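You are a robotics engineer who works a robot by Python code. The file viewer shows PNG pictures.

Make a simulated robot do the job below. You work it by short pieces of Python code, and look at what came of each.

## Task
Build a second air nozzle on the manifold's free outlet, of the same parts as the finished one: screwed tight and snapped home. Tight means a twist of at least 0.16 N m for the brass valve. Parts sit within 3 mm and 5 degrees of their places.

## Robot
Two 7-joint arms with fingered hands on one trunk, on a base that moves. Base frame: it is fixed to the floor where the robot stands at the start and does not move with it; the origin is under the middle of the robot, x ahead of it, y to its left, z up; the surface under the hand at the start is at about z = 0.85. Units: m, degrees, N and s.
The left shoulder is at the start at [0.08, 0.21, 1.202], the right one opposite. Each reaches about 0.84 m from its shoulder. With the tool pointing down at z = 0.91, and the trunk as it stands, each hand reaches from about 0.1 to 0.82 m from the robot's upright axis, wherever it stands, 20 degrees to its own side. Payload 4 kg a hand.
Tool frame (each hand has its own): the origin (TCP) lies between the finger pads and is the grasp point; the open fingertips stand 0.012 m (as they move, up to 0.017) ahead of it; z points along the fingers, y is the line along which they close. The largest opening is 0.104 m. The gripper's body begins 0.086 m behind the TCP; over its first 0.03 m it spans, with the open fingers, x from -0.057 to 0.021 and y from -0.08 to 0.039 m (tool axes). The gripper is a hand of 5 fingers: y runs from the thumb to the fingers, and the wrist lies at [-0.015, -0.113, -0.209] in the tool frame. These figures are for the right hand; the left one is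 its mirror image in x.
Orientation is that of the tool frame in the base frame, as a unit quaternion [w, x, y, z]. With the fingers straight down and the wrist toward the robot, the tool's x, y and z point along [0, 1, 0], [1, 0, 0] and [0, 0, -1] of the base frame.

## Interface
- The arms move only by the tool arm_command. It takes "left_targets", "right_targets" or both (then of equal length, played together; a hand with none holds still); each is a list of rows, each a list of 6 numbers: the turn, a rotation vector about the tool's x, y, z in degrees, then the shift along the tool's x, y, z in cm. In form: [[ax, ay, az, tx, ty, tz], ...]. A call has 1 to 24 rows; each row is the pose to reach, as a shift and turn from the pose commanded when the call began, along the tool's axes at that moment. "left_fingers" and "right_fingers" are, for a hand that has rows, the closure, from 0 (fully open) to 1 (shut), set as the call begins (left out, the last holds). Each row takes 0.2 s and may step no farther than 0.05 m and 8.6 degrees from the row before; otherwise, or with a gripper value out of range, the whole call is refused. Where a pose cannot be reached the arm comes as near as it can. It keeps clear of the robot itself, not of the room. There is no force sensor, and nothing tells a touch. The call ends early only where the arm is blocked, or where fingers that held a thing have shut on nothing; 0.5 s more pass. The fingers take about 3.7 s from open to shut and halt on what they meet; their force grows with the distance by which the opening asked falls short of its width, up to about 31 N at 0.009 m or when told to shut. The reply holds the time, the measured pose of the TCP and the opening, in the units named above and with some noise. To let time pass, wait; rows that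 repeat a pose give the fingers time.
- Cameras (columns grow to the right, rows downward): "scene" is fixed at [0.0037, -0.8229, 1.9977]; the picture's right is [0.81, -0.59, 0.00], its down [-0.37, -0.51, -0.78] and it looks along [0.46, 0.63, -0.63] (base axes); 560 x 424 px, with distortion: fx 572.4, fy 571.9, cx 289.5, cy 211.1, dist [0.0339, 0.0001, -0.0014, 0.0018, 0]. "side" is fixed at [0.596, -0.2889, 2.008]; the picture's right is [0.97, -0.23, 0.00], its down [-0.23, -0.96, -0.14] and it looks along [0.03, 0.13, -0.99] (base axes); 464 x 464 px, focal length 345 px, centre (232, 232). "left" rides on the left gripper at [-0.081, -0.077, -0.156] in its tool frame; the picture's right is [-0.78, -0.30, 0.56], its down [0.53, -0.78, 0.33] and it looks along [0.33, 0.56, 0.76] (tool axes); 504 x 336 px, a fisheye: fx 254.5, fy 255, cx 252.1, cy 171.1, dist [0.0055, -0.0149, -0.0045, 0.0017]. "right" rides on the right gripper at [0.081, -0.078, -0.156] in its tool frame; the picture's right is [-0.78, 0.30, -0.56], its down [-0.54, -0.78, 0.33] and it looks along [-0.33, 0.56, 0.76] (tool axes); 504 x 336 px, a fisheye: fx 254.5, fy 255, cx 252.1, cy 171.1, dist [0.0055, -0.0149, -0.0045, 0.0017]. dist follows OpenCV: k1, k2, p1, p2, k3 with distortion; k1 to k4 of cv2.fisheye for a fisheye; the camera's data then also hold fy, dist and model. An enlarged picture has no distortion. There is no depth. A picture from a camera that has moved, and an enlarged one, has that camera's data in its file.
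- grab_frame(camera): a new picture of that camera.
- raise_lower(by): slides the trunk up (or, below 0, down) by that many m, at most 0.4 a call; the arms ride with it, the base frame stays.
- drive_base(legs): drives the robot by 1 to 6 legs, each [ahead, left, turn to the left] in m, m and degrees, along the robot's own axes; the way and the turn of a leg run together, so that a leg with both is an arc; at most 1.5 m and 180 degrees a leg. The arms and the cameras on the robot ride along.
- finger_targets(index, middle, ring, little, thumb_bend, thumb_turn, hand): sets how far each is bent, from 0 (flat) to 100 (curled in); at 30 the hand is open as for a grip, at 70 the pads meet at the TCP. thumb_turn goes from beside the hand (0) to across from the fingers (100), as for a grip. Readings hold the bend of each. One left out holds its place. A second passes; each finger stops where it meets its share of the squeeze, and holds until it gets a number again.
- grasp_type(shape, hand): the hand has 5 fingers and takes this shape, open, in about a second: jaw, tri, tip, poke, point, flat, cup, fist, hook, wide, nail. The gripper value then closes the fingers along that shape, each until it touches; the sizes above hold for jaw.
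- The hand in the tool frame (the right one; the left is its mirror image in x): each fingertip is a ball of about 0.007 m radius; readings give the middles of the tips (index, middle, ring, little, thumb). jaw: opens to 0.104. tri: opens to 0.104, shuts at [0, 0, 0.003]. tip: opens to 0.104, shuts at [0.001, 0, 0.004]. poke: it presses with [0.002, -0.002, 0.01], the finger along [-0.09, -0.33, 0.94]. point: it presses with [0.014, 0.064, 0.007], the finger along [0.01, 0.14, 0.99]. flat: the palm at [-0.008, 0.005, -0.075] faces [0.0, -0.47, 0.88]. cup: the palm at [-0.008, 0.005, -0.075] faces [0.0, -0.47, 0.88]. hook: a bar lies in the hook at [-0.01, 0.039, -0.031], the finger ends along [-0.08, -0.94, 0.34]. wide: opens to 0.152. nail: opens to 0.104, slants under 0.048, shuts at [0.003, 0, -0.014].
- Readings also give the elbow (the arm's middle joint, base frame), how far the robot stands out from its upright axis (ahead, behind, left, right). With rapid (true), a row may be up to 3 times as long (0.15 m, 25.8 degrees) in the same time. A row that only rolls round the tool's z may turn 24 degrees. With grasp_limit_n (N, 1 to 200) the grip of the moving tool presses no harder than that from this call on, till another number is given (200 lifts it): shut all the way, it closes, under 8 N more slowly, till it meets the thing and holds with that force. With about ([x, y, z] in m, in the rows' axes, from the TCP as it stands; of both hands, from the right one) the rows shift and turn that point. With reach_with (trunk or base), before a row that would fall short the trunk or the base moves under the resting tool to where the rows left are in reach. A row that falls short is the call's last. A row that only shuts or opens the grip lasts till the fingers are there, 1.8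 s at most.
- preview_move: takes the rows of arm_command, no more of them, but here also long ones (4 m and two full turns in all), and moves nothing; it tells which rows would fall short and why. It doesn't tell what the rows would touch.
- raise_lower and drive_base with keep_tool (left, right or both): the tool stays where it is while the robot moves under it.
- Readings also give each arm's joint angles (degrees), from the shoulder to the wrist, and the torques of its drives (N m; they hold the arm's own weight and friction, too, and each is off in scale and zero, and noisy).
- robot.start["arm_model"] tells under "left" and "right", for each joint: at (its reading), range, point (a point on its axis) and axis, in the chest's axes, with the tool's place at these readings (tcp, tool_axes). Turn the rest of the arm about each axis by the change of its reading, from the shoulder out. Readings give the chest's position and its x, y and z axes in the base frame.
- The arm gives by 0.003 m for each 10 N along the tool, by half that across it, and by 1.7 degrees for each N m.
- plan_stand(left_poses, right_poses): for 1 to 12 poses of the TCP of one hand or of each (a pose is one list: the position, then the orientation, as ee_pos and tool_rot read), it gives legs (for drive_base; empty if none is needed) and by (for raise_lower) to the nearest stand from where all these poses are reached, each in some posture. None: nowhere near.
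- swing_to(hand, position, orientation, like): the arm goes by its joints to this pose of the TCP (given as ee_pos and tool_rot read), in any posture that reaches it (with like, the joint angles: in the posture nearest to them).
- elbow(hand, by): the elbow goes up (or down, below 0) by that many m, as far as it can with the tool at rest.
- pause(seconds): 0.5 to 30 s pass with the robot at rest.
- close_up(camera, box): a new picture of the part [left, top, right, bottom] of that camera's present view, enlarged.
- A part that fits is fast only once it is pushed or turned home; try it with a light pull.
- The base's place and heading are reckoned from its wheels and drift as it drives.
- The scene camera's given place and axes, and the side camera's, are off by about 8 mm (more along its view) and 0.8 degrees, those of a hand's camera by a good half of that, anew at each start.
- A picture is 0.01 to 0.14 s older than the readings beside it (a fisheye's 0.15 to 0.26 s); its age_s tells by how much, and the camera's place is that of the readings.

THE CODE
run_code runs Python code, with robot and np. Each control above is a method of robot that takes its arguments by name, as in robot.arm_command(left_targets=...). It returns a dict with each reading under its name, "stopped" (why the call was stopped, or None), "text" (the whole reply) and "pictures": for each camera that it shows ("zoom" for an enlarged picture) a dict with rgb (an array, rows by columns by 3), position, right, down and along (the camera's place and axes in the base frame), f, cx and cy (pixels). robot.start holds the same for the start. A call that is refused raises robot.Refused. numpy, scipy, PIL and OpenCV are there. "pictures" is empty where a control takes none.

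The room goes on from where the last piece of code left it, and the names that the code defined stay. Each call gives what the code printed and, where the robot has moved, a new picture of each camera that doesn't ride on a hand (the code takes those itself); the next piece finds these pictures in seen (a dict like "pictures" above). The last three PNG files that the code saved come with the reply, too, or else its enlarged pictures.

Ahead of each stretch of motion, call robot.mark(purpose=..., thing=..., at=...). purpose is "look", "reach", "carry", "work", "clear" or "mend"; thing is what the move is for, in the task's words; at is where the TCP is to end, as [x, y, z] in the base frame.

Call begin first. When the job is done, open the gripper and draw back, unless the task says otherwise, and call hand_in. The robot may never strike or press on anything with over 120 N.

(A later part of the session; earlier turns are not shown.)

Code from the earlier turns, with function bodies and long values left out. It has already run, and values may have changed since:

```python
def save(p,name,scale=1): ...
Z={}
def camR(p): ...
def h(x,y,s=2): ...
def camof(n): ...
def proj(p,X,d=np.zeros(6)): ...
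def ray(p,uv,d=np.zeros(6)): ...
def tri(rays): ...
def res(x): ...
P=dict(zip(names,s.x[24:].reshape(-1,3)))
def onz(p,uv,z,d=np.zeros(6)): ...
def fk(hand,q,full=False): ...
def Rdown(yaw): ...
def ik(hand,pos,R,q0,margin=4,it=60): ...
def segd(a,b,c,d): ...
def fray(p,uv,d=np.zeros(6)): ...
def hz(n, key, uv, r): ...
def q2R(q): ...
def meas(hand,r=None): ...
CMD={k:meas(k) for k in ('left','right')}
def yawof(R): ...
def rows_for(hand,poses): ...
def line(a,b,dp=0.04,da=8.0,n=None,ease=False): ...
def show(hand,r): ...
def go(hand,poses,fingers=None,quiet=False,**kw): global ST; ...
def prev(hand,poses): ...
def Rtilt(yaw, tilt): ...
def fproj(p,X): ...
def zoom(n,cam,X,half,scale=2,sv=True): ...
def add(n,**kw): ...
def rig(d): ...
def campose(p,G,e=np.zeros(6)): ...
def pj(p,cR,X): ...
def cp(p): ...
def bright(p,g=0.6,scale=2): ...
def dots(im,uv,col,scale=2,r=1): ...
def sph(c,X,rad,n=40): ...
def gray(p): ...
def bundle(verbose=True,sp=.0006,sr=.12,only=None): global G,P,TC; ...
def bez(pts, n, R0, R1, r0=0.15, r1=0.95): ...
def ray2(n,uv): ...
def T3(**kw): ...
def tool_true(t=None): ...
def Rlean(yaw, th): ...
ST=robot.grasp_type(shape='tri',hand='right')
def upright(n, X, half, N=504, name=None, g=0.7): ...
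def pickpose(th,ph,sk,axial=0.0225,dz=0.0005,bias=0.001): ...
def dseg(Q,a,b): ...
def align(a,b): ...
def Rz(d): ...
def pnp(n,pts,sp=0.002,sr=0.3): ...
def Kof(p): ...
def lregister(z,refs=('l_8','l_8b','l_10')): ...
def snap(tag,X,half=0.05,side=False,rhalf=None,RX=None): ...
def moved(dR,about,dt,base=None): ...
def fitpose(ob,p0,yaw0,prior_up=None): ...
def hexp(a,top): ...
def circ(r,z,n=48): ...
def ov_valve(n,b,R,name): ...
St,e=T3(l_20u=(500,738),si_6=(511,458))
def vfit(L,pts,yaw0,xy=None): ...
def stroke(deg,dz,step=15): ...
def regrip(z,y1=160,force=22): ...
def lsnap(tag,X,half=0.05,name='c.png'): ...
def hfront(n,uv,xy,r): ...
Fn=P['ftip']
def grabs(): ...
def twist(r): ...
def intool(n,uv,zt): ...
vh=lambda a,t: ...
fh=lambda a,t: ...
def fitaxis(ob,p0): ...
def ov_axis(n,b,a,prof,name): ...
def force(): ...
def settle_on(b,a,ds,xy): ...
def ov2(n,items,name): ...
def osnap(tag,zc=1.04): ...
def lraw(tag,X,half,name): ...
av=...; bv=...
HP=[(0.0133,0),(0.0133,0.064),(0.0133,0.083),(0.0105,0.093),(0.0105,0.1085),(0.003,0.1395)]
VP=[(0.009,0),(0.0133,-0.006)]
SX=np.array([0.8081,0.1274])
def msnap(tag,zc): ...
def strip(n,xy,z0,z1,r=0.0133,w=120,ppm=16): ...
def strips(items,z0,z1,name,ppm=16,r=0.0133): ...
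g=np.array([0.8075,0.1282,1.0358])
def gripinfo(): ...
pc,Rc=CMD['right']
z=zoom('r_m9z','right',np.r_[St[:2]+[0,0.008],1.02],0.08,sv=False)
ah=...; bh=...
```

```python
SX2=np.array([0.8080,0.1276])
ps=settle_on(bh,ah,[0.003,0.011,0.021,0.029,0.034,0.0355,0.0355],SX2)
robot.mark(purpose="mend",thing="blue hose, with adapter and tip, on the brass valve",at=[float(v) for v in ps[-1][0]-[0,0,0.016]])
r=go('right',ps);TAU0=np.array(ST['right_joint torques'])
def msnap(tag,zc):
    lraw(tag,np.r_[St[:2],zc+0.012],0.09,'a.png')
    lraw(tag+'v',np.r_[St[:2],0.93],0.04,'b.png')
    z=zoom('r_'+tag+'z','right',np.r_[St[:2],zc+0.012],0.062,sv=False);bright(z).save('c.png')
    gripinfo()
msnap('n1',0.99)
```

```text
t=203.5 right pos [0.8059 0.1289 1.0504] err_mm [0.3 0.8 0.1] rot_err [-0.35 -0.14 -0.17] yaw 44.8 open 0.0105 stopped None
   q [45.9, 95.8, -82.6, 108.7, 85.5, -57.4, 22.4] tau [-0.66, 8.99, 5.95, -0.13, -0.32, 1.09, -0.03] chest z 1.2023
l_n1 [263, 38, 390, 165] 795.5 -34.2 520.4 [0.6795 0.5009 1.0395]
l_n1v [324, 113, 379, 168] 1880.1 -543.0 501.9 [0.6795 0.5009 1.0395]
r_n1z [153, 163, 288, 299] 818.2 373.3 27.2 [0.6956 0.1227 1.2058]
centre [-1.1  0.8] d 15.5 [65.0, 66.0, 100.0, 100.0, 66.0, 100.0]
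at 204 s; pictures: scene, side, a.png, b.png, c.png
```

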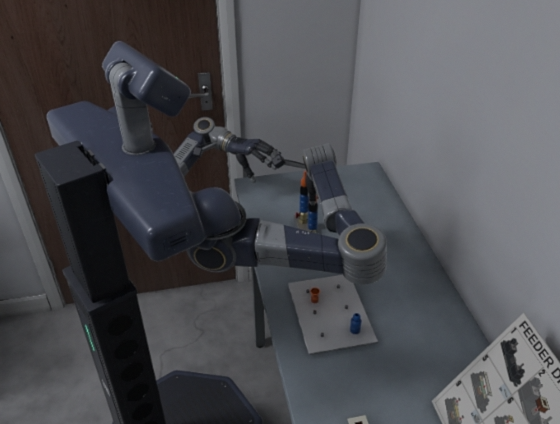

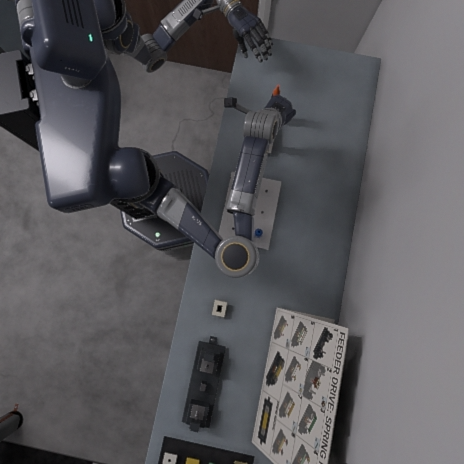

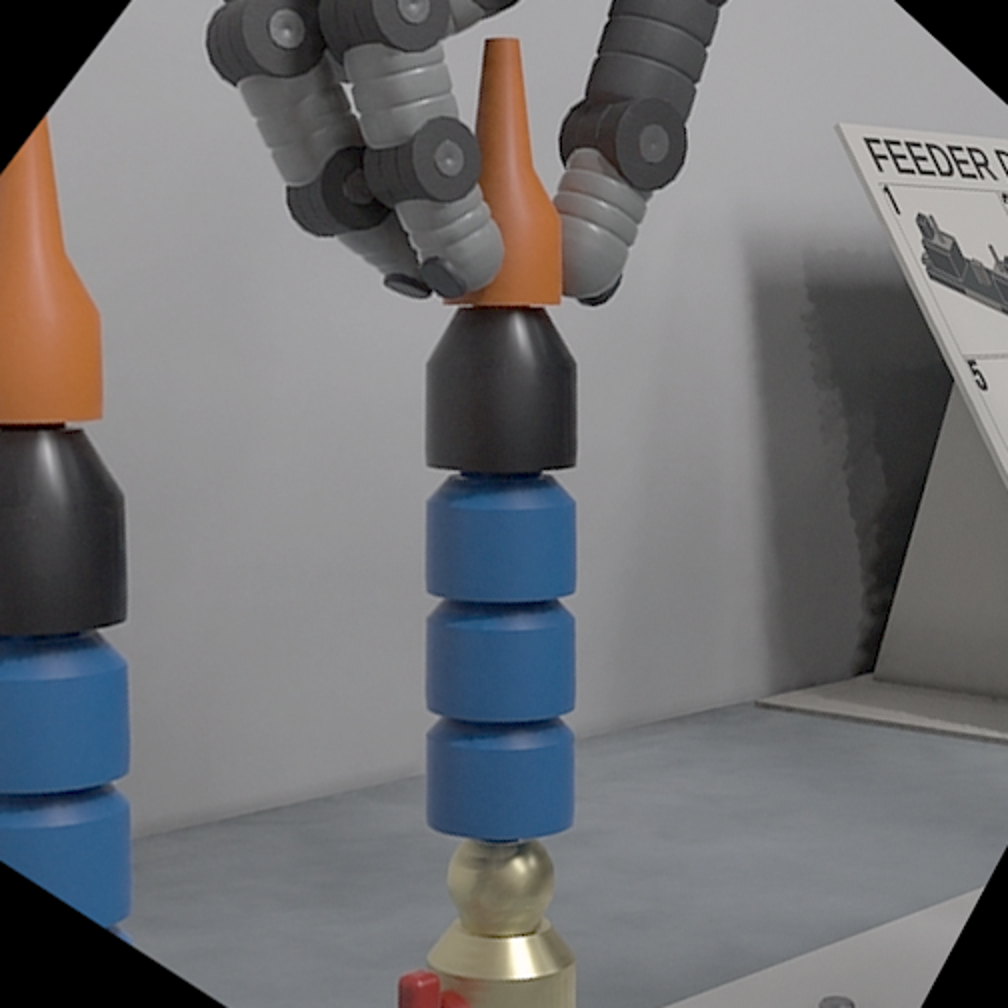

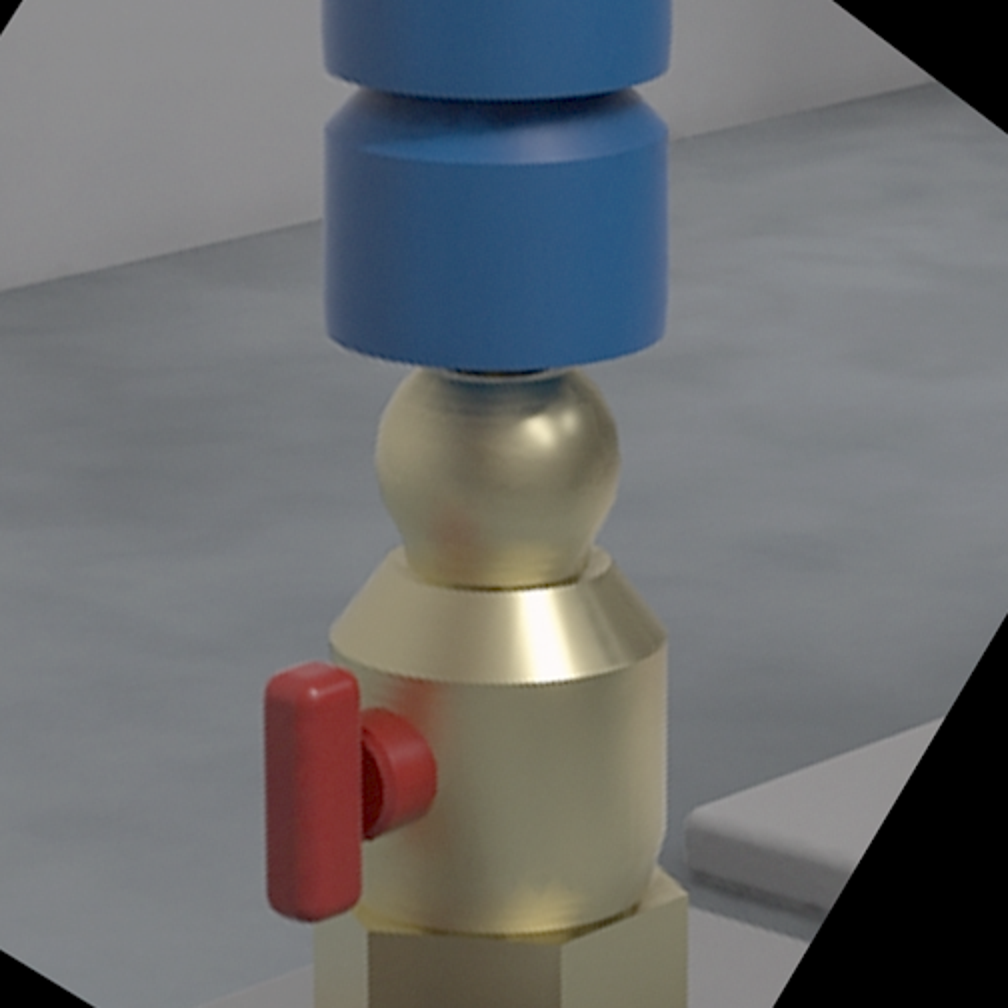

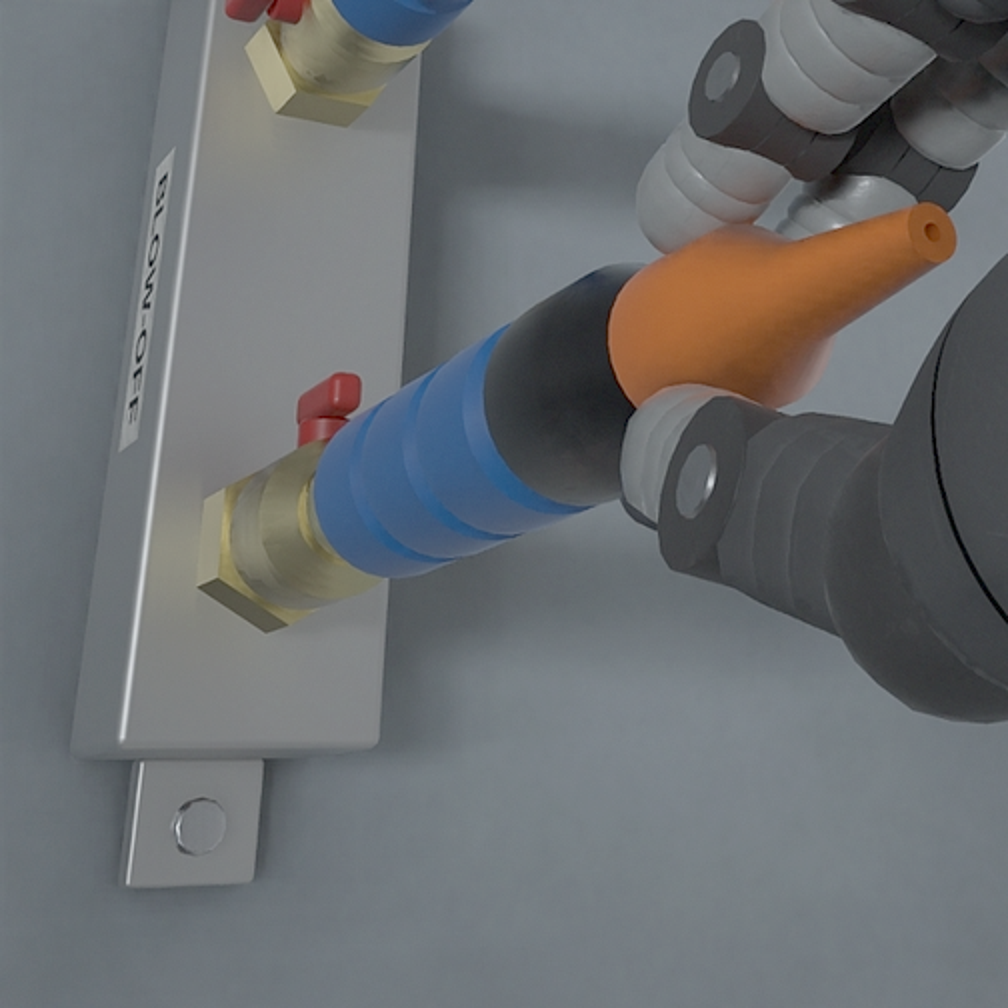

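```python
pnp('r_n1z',[(vh(60,0),(204,500)),(vh(60,1),(225,488)),(vh(120,0),(196,586)),(vh(120,1),(218,577)),(vh(180,0),(266,633)),(vh(180,1),(289,625)),(fh(0,0),(245,43)),(fh(0,1),(266,20)),(fh(60,0),(275,111)),(fh(60,1),(296,89)),(fh(120,0),(346,127)),(fh(120,1),(369,105)),(P['bolt'],(200,826))])
bh,ah=fitaxis([('l_n1u','pt',0.1393,[(502,38)]),('l_n1u','sil',0.0133,[(426,365),(426,463),(577,365),(577,463)]),('l_n1vu','sil',0.0133,[(322,10),(326,320),(671,10),(667,320)]),('l_n1vu','rim',(0.0133,0),[(496,371)]),('l_n1u','rim',(0.0105,0.093),[(443,303),(561,303)]),
 ('r_n1z','pt',0.1393,[(933,232)]),('r_n1z','rim',(0.0105,0.093),[(608,335),(614,372),(621,291)]),('r_n1z','rim',(0.0133,0.064),[(483,398),(493,353),(497,453),(535,494)]),
 ('r_n1z','rim',(0.0133,0),[(313,489),(321,455),(322,533),(343,563),(371,577)])],np.r_[St[:2],0.944])
ov2('r_n1z',[(bh,ah,HP,'lime'),(bv,av,VP,'red')],'a.png')
print('mouth off',(bh[:2]-SX)*1000,'grip off',((bh+ah*0.103)[:2]-SX)*1000, tool_true()[0])
```

```text
pnp [-1.42 -1.2   1.84] [ 0.11 -0.04  0.19] rms 0.62
base [0.808  0.1274 0.9443] off mm [ 0.47 -0.21] tilt [-0.29  0.56] rms 0.98
mouth off [-0.1184  0.0036] grip off [-0.6486  1.0181] [0.8045 0.1277 1.0522]
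at 204 s; pictures: a.png
```

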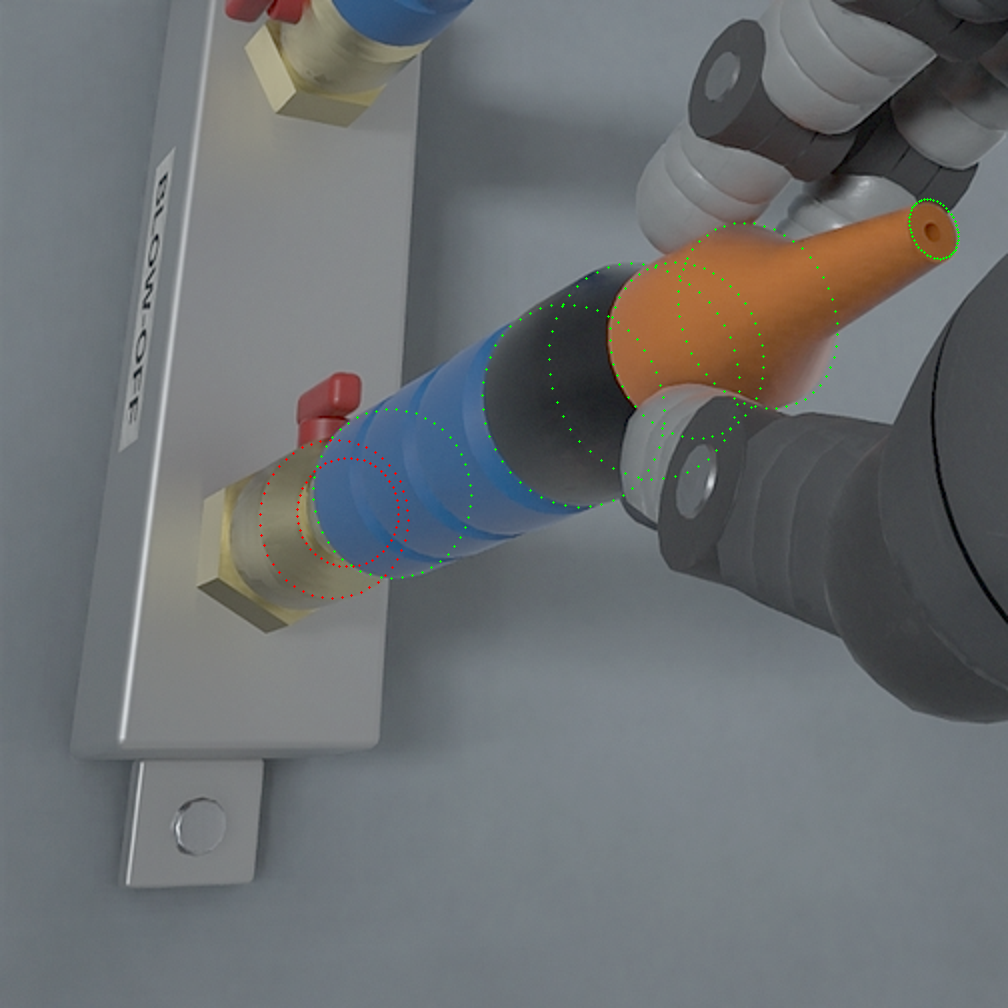

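```python
a7=np.array([ah[0]*0.7,ah[1]*0.7,1.]);a7/=np.linalg.norm(a7)
ps=settle_on(bh,a7,[0.001,0.003,0.006,0.0095,0.0125,0.015,0.0165,0.0165],bh[:2])
r=go('right',ps);force()
msnap('n2',0.975)
```

```text
t=205.4 right pos [0.8057 0.1281 1.035 ] err_mm [-0.3  0.7  1.1] rot_err [-0.15 -0.1  -0.05] yaw 44.9 open 0.0102 stopped None
   q [46.5, 94.2, -84.9, 109.2, 83.7, -55.0, 22.4] tau [-1.02, 9.29, 5.22, -0.13, -0.13, 0.79, -0.09] chest z 1.2017
force by hand [-0.7 -0.3 -1.5]
l_n2 [268, 47, 395, 173] 794.9 -49.7 488.4 [0.6794 0.5009 1.0394]
l_n2v [324, 113, 379, 168] 1880.1 -543.0 501.9 [0.6794 0.5009 1.0394]
r_n2z [156, 163, 291, 299] 821.6 361.9 27.3 [0.6936 0.1209 1.1903]
centre [-1.3  1. ] d 15.3 [65.0, 66.0, 100.0, 100.0, 66.0, 100.0]
at 205 s; pictures: scene, side, a.png, b.png, c.png
```

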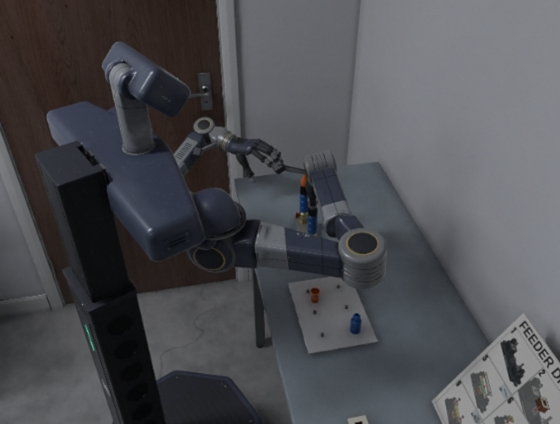

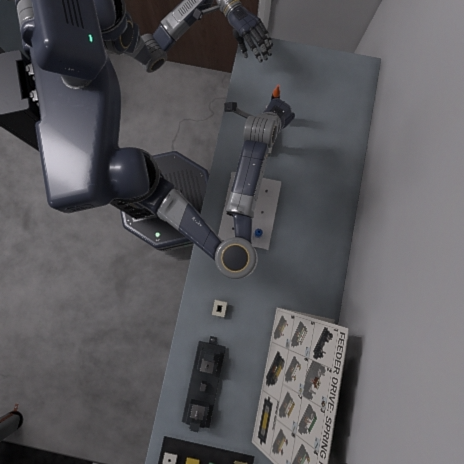

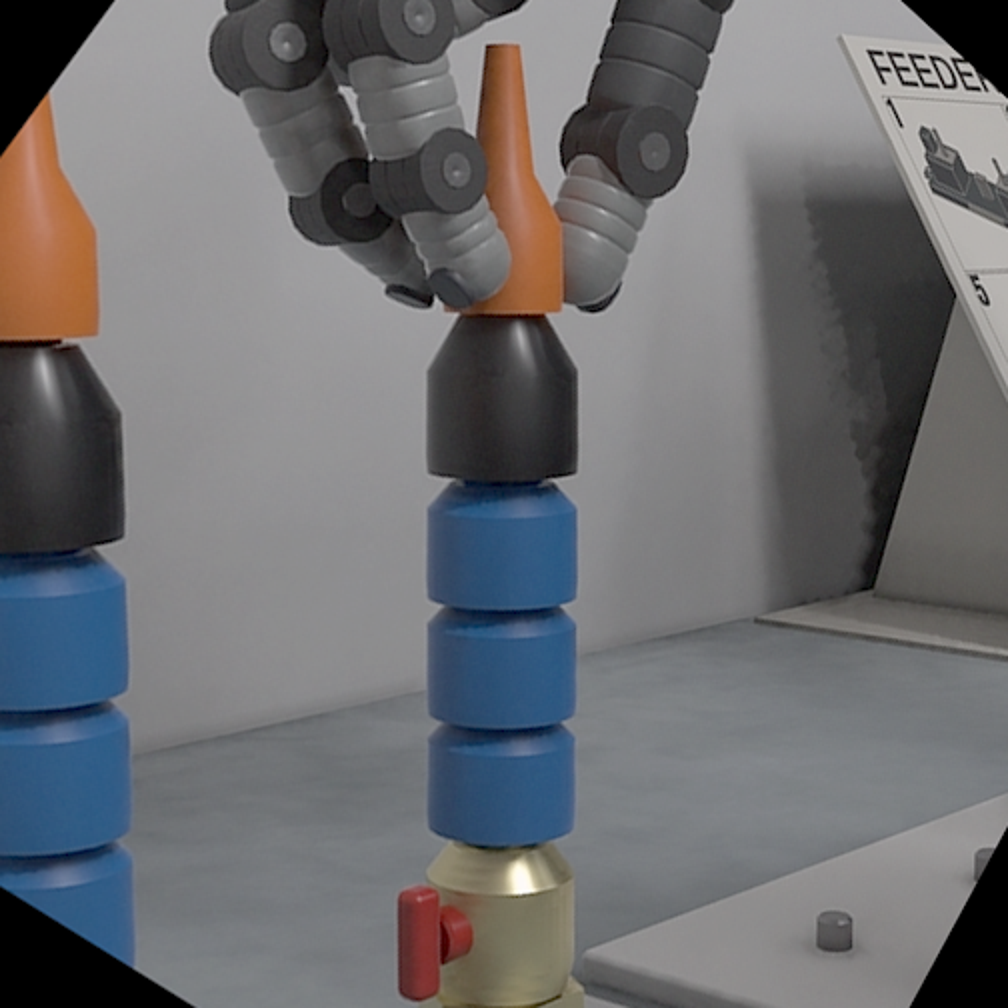

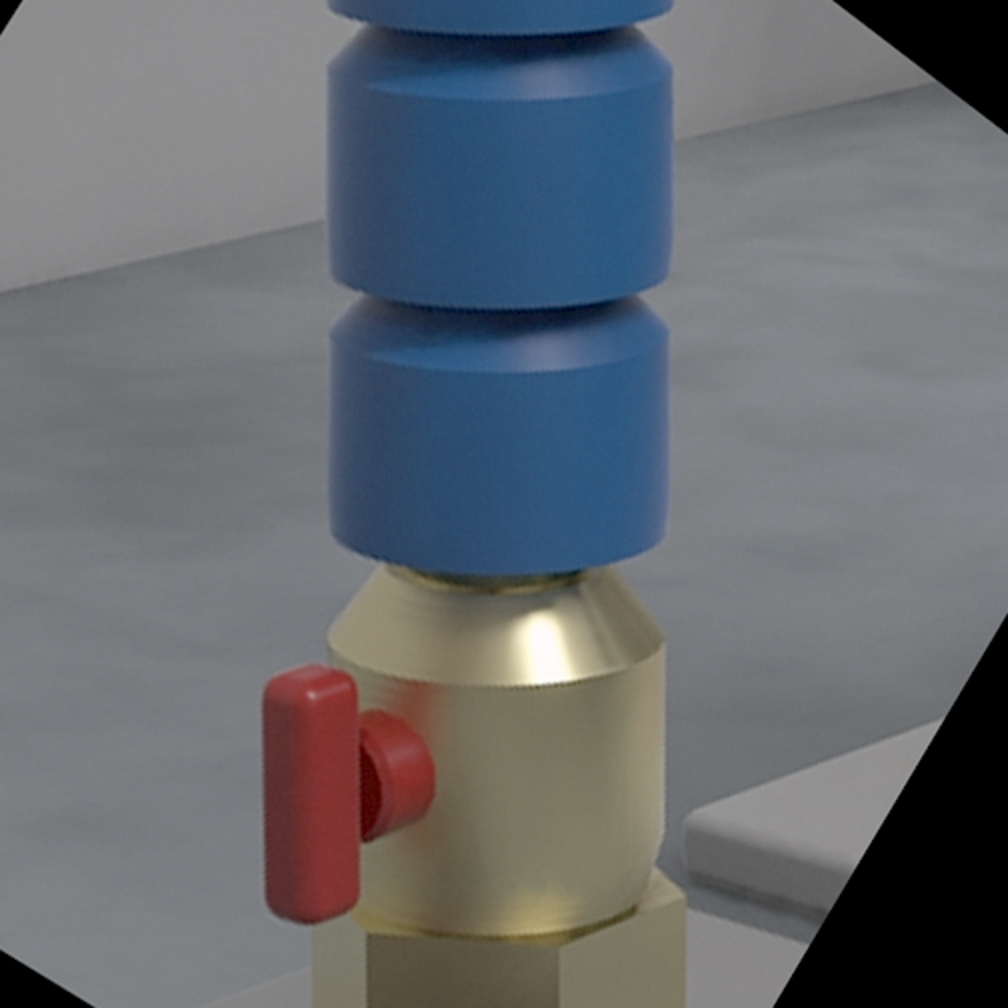

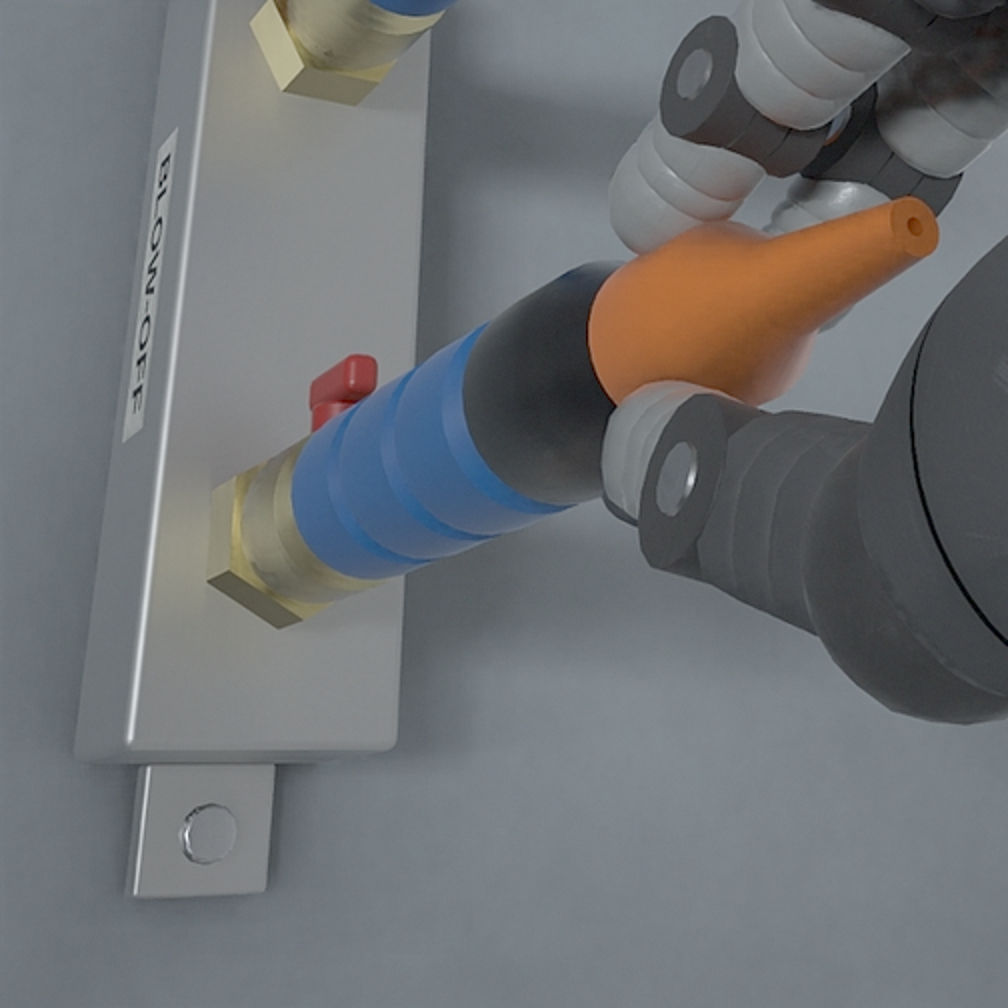

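```python
def hose_h(n,xy=None):
    # height of the hose's lower edge over the valve's cone edge, mm
    s=strip(n,SX if xy is None else xy,0.912,0.957,w=110,ppm=16).astype(float)
    b=(s[:,25:85,2]-s[:,25:85,0]).mean(1);b=np.convolve(b,np.ones(3)/3,'same');g=-np.gradient(b)
    i=200+g[200:560].argmax();e1=(np.arange(i-4,i+5)*g[i-4:i+5]).sum()/g[i-4:i+5].sum()
    l=np.convolve(s[:,60:80].mean((1,2)),np.ones(3)/3,'same');g=-np.gradient(l);i=570+g[570:650].argmax();e2=(np.arange(i-4,i+5)*g[i-4:i+5].clip(0)).sum()/g[i-4:i+5].clip(0).sum()
    l=np.convolve(s[:,40:70].mean((1,2)),np.ones(3)/3,'same');g=-np.gradient(l);i=20+g[20:200].argmax();e3=(np.arange(i-4,i+5)*g[i-4:i+5].clip(0)).sum()/g[i-4:i+5].clip(0).sum()
    return round((e2-e1)/16,2),round((e2-e3)/16,2)
print('finished',hose_h('l_fa',Fn))
for n in ('l_44','l_45','l_53','l_55','l_o1w','l_m4','l_m5v','l_m7','l_m8','l_n2v'): print(n,hose_h(n))
pc,Rc=CMD['right'];REST=pc.copy()
r=go('right',[(pc+[0.0003,-0.0001,-d],Rc) for d in (0.0015,0.0035,0.0055,0.007,0.0085,0.0085)]);force()
msnap('n3',0.975);print(hose_h('l_n3v'))
```

```text
finished (np.float64(8.02), np.float64(28.95))
l_44 (np.float64(8.16), np.float64(29.05))
l_45 (np.float64(8.13), np.float64(29.07))
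l_53 (np.float64(8.03), np.float64(29.01))
l_55 (np.float64(8.12), np.float64(29.1))
l_o1w (np.float64(7.88), np.float64(29.06))
l_m4 (np.float64(7.87), np.float64(28.95))
l_m5v (np.float64(9.12), np.float64(30.13))
l_m7 (np.float64(8.68), np.float64(30.14))
l_m8 (np.float64(8.94), np.float64(30.25))
l_n2v (np.float64(8.81), np.float64(29.98))
t=206.6 right pos [0.8065 0.128  1.0311] err_mm [0.2 0.7 5.7] rot_err [ 0.04 -0.55 -0.07] yaw 44.9 open 0.0108 stopped None
   q [46.6, 93.4, -85.5, 109.1, 82.7, -54.4, 22.3] tau [-1.18, 6.53, 0.84, 0.45, -0.07, -0.32, -0.2] chest z 1.2017
force by hand [  0.9   1.6 -14.6]
l_n3 [267, 46, 394, 173] 796.8 -47.0 490.8 [0.679  0.4998 1.0382]
l_n3v [323, 112, 378, 167] 1880.1 -534.7 509.6 [0.679  0.4998 1.0382]
r_n3z [155, 162, 292, 299] 814.8 361.2 30.5 [0.694  0.1202 1.1862]
centre [-0.4  0.6] d 14.9 [66.0, 67.0, 100.0, 100.0, 66.0, 100.0]
(np.float64(7.93), np.float64(28.95))
at 207 s; pictures: scene, side, a.png, b.png, c.png
```

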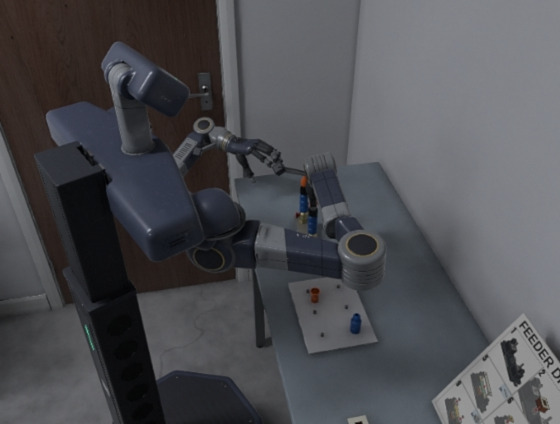

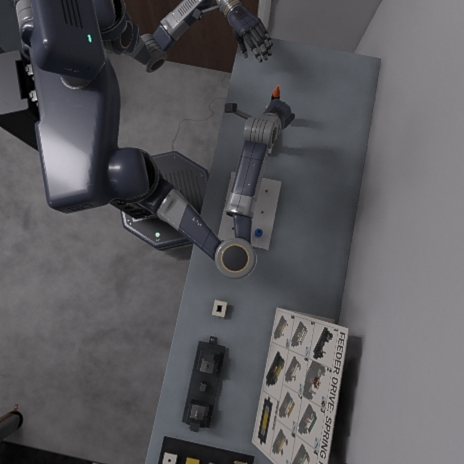

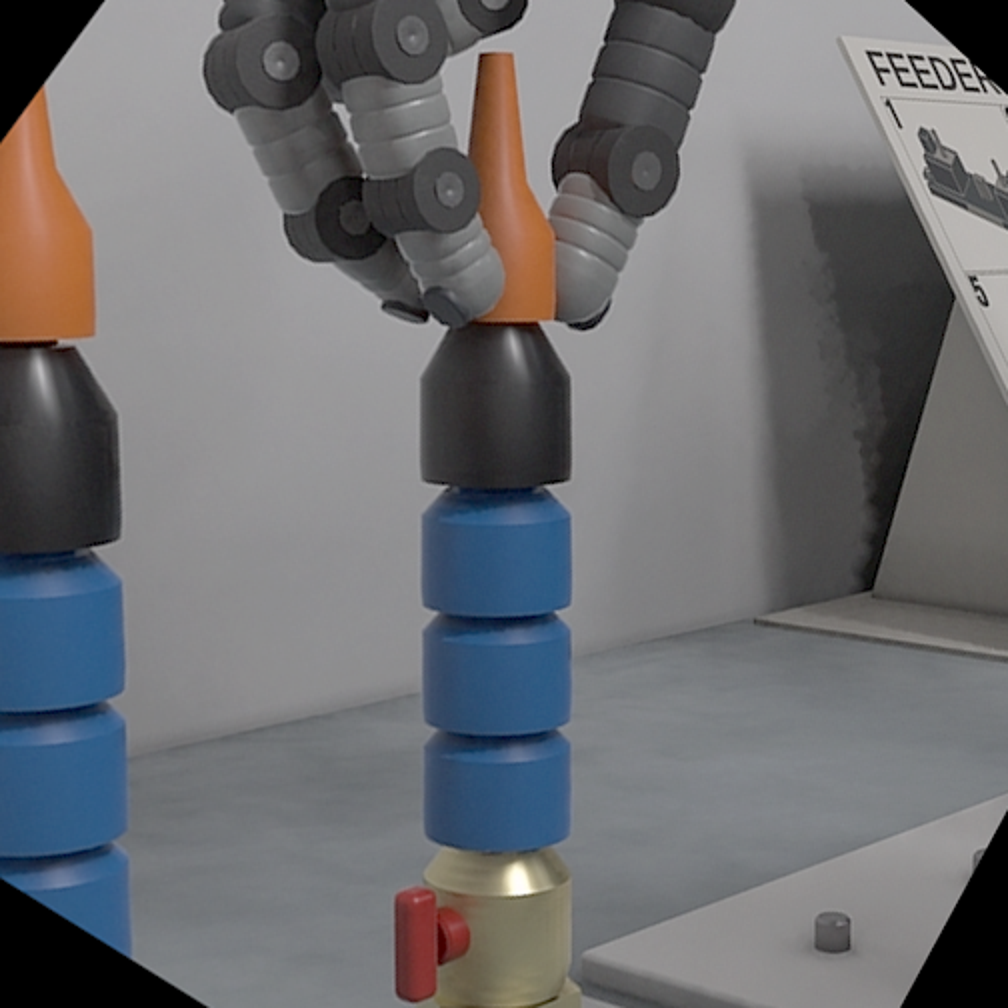

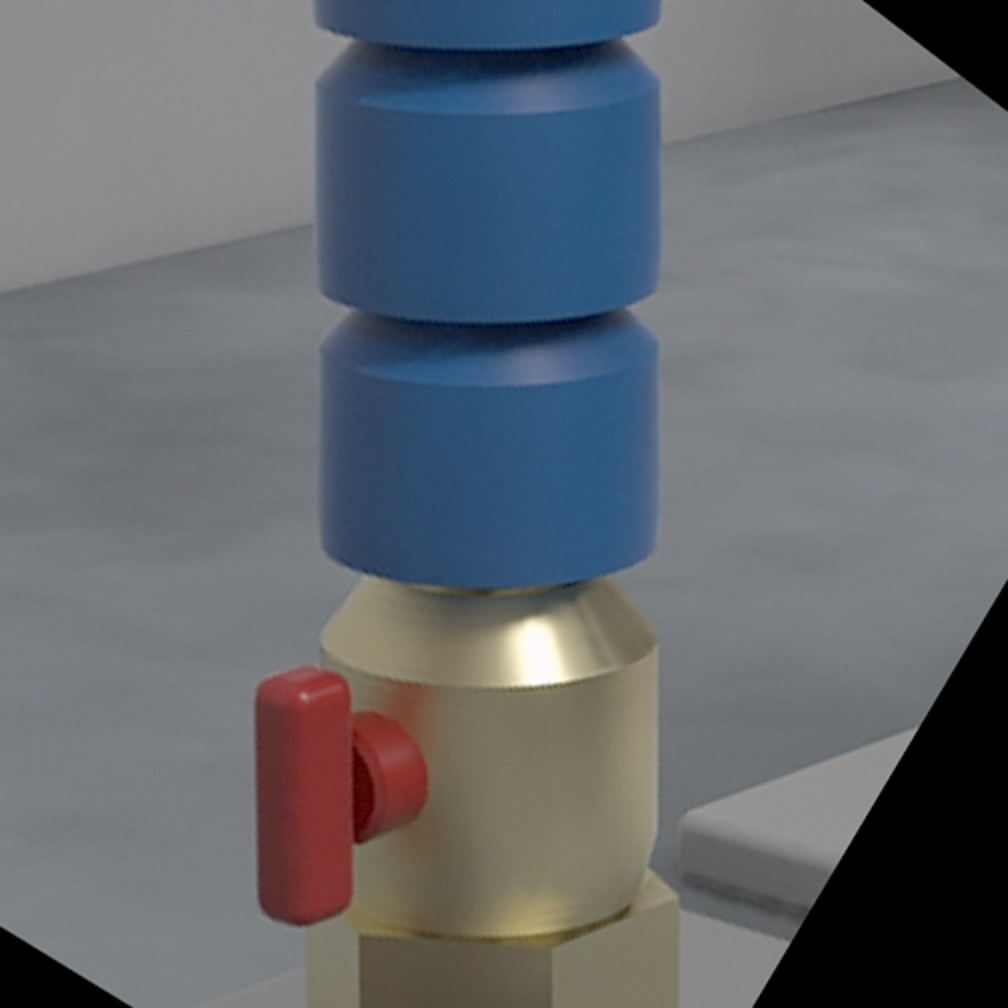

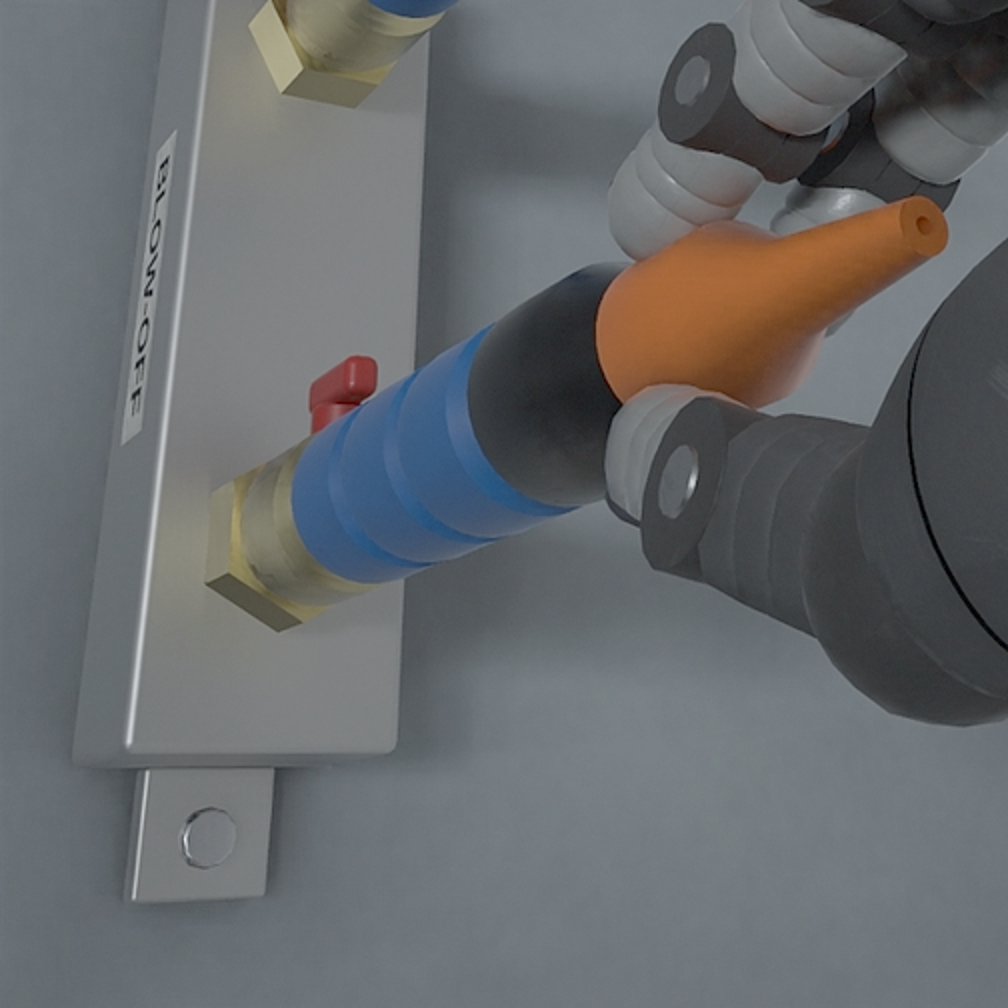

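```python
pc,Rc=CMD['right']
robot.mark(purpose="clear",thing="second air nozzle",at=[float(v) for v in pc+[0,0,0.007]])
r=go('right',[(pc+[0,0,d],Rc) for d in (0.003,0.0055,0.007,0.007,0.007)],fingers=0.62);force()
msnap('n4',0.975);print(hose_h('l_n4v'))
lraw('n4t',np.r_[St[:2],1.035],0.043,'c.png')
```

```text
t=208.1 right pos [0.8077 0.127  1.0317] err_mm [ 1.4 -0.3 -0.7] rot_err [-0.19 -0.21 -0.06] yaw 44.9 open 0.0386 stopped None
   q [46.4, 93.6, -85.1, 108.8, 83.3, -55.0, 22.1] tau [-0.67, 9.13, 5.82, 0.43, -0.24, 1.04, -0.09] chest z 1.2028
force by hand [-0.7 -0.4  0.1]
l_n4 [268, 47, 395, 174] 794.9 -49.7 486.6 [0.6798 0.4995 1.0403]
l_n4v [325, 113, 379, 168] 1880.1 -546.8 501.9 [0.6798 0.4995 1.0403]
r_n4z [155, 163, 292, 301] 806.0 360.5 26.8 [0.6959 0.1223 1.188 ]
centre [0.  0.7] d 28.0 [55.0, 55.0, 97.0, 97.0, 56.0, 100.0]
(np.float64(8.01), np.float64(29.03))
l_n4t [283, 54, 344, 115] 1709.2 -203.7 888.0 [0.6798 0.4995 1.0403]
at 208 s; pictures: scene, side, a.png, b.png, c.png
```

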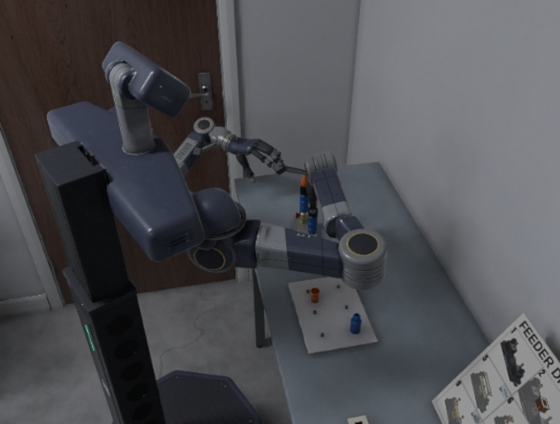

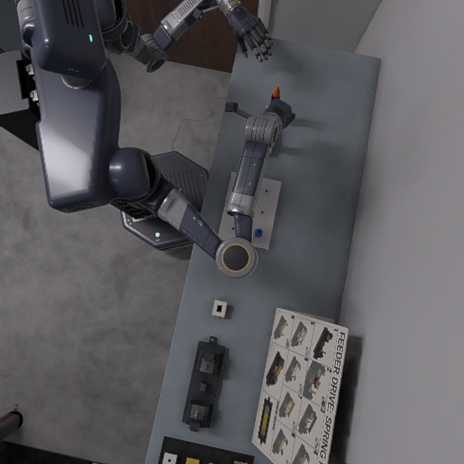

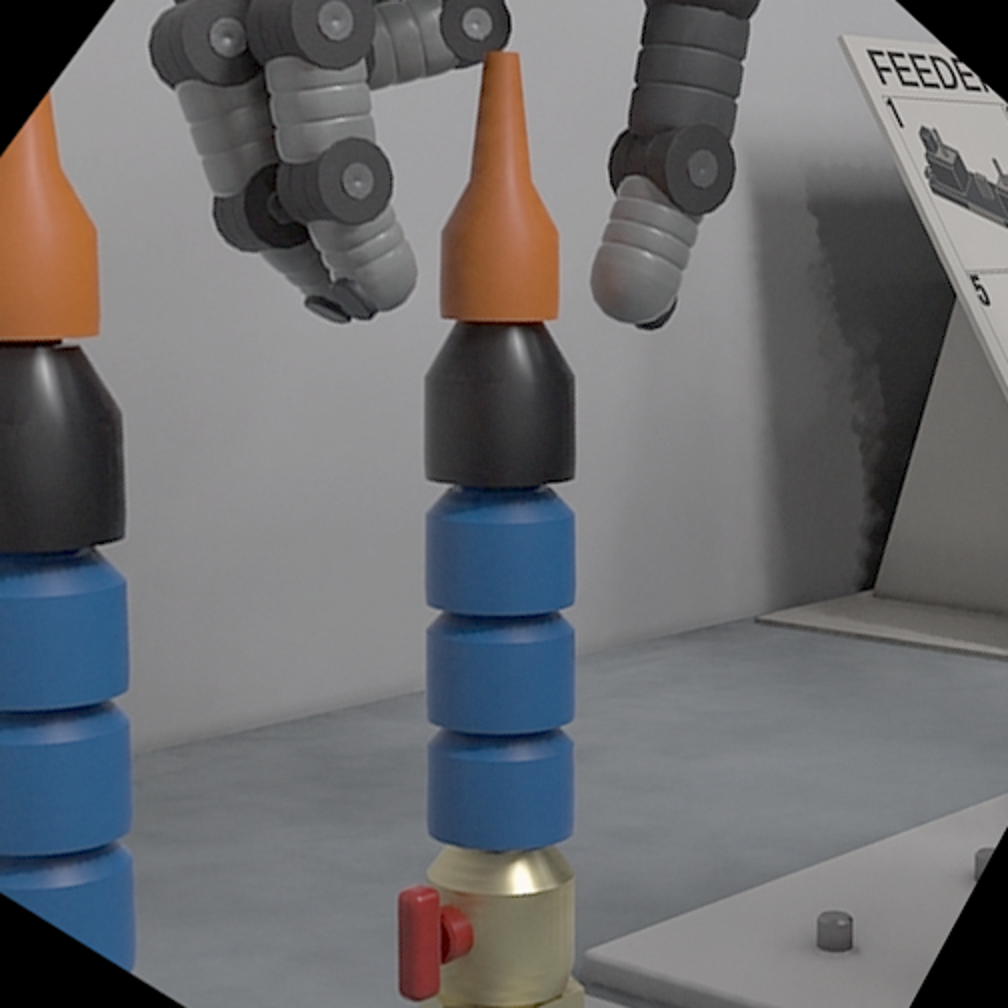

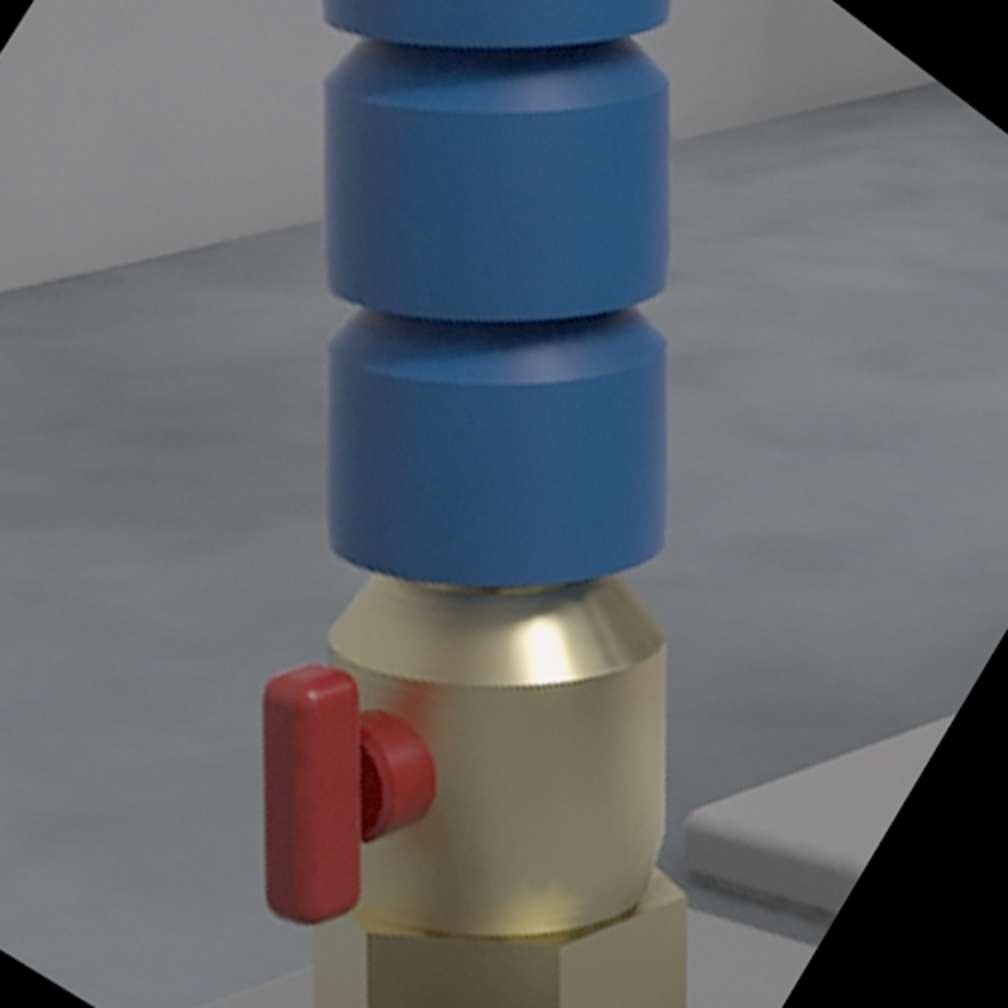

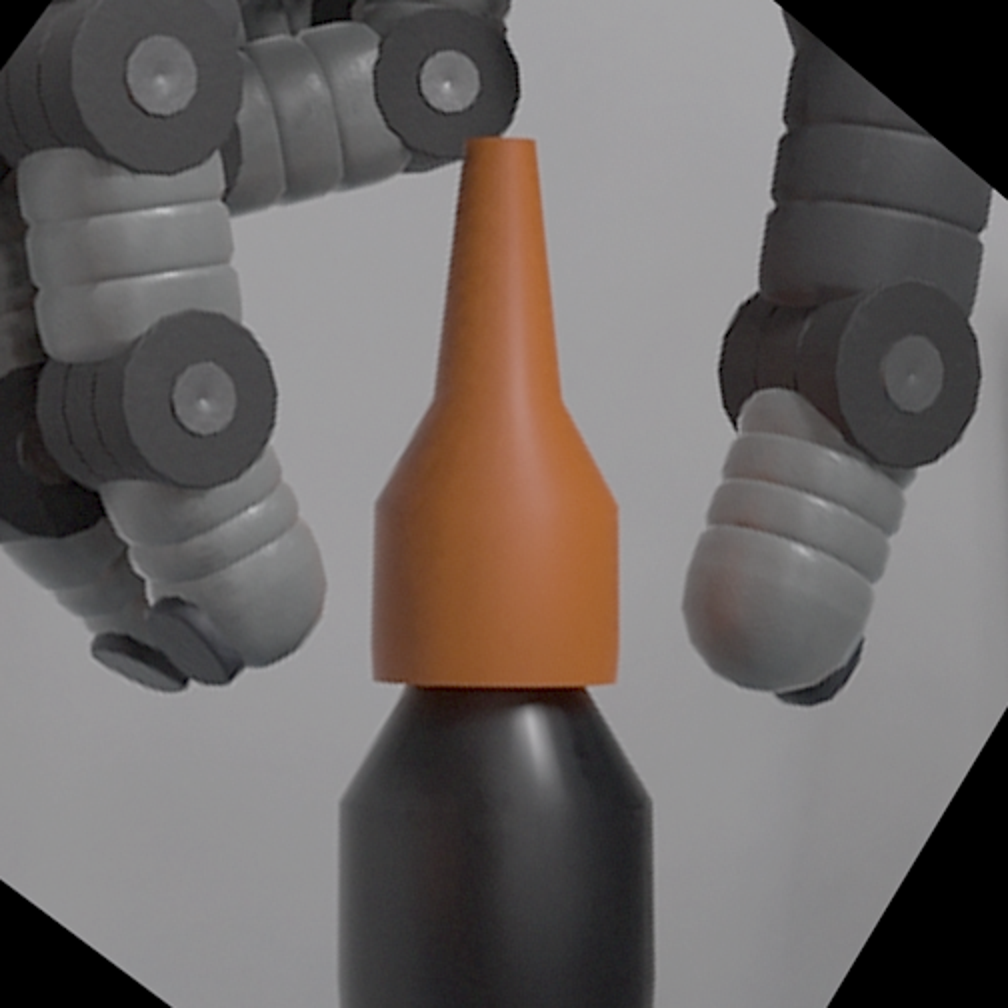

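```python
z=zoom('r_n4t','right',np.r_[St[:2],1.03],0.042,sv=False);bright(z).save('a.png')
bright(Z['r_n4z']).save('b.png')
lraw('n4t2',np.r_[St[:2],1.03],0.043,'c.png')
```

```text
r_n4t [193, 166, 304, 276] 1070.8 268.6 24.6 [0.6959 0.1223 1.188 ]
l_n4t2 [285, 57, 346, 118] 1718.3 -219.8 868.7 [0.6798 0.4995 1.0403]
at 208 s; pictures: a.png, b.png, c.png
```

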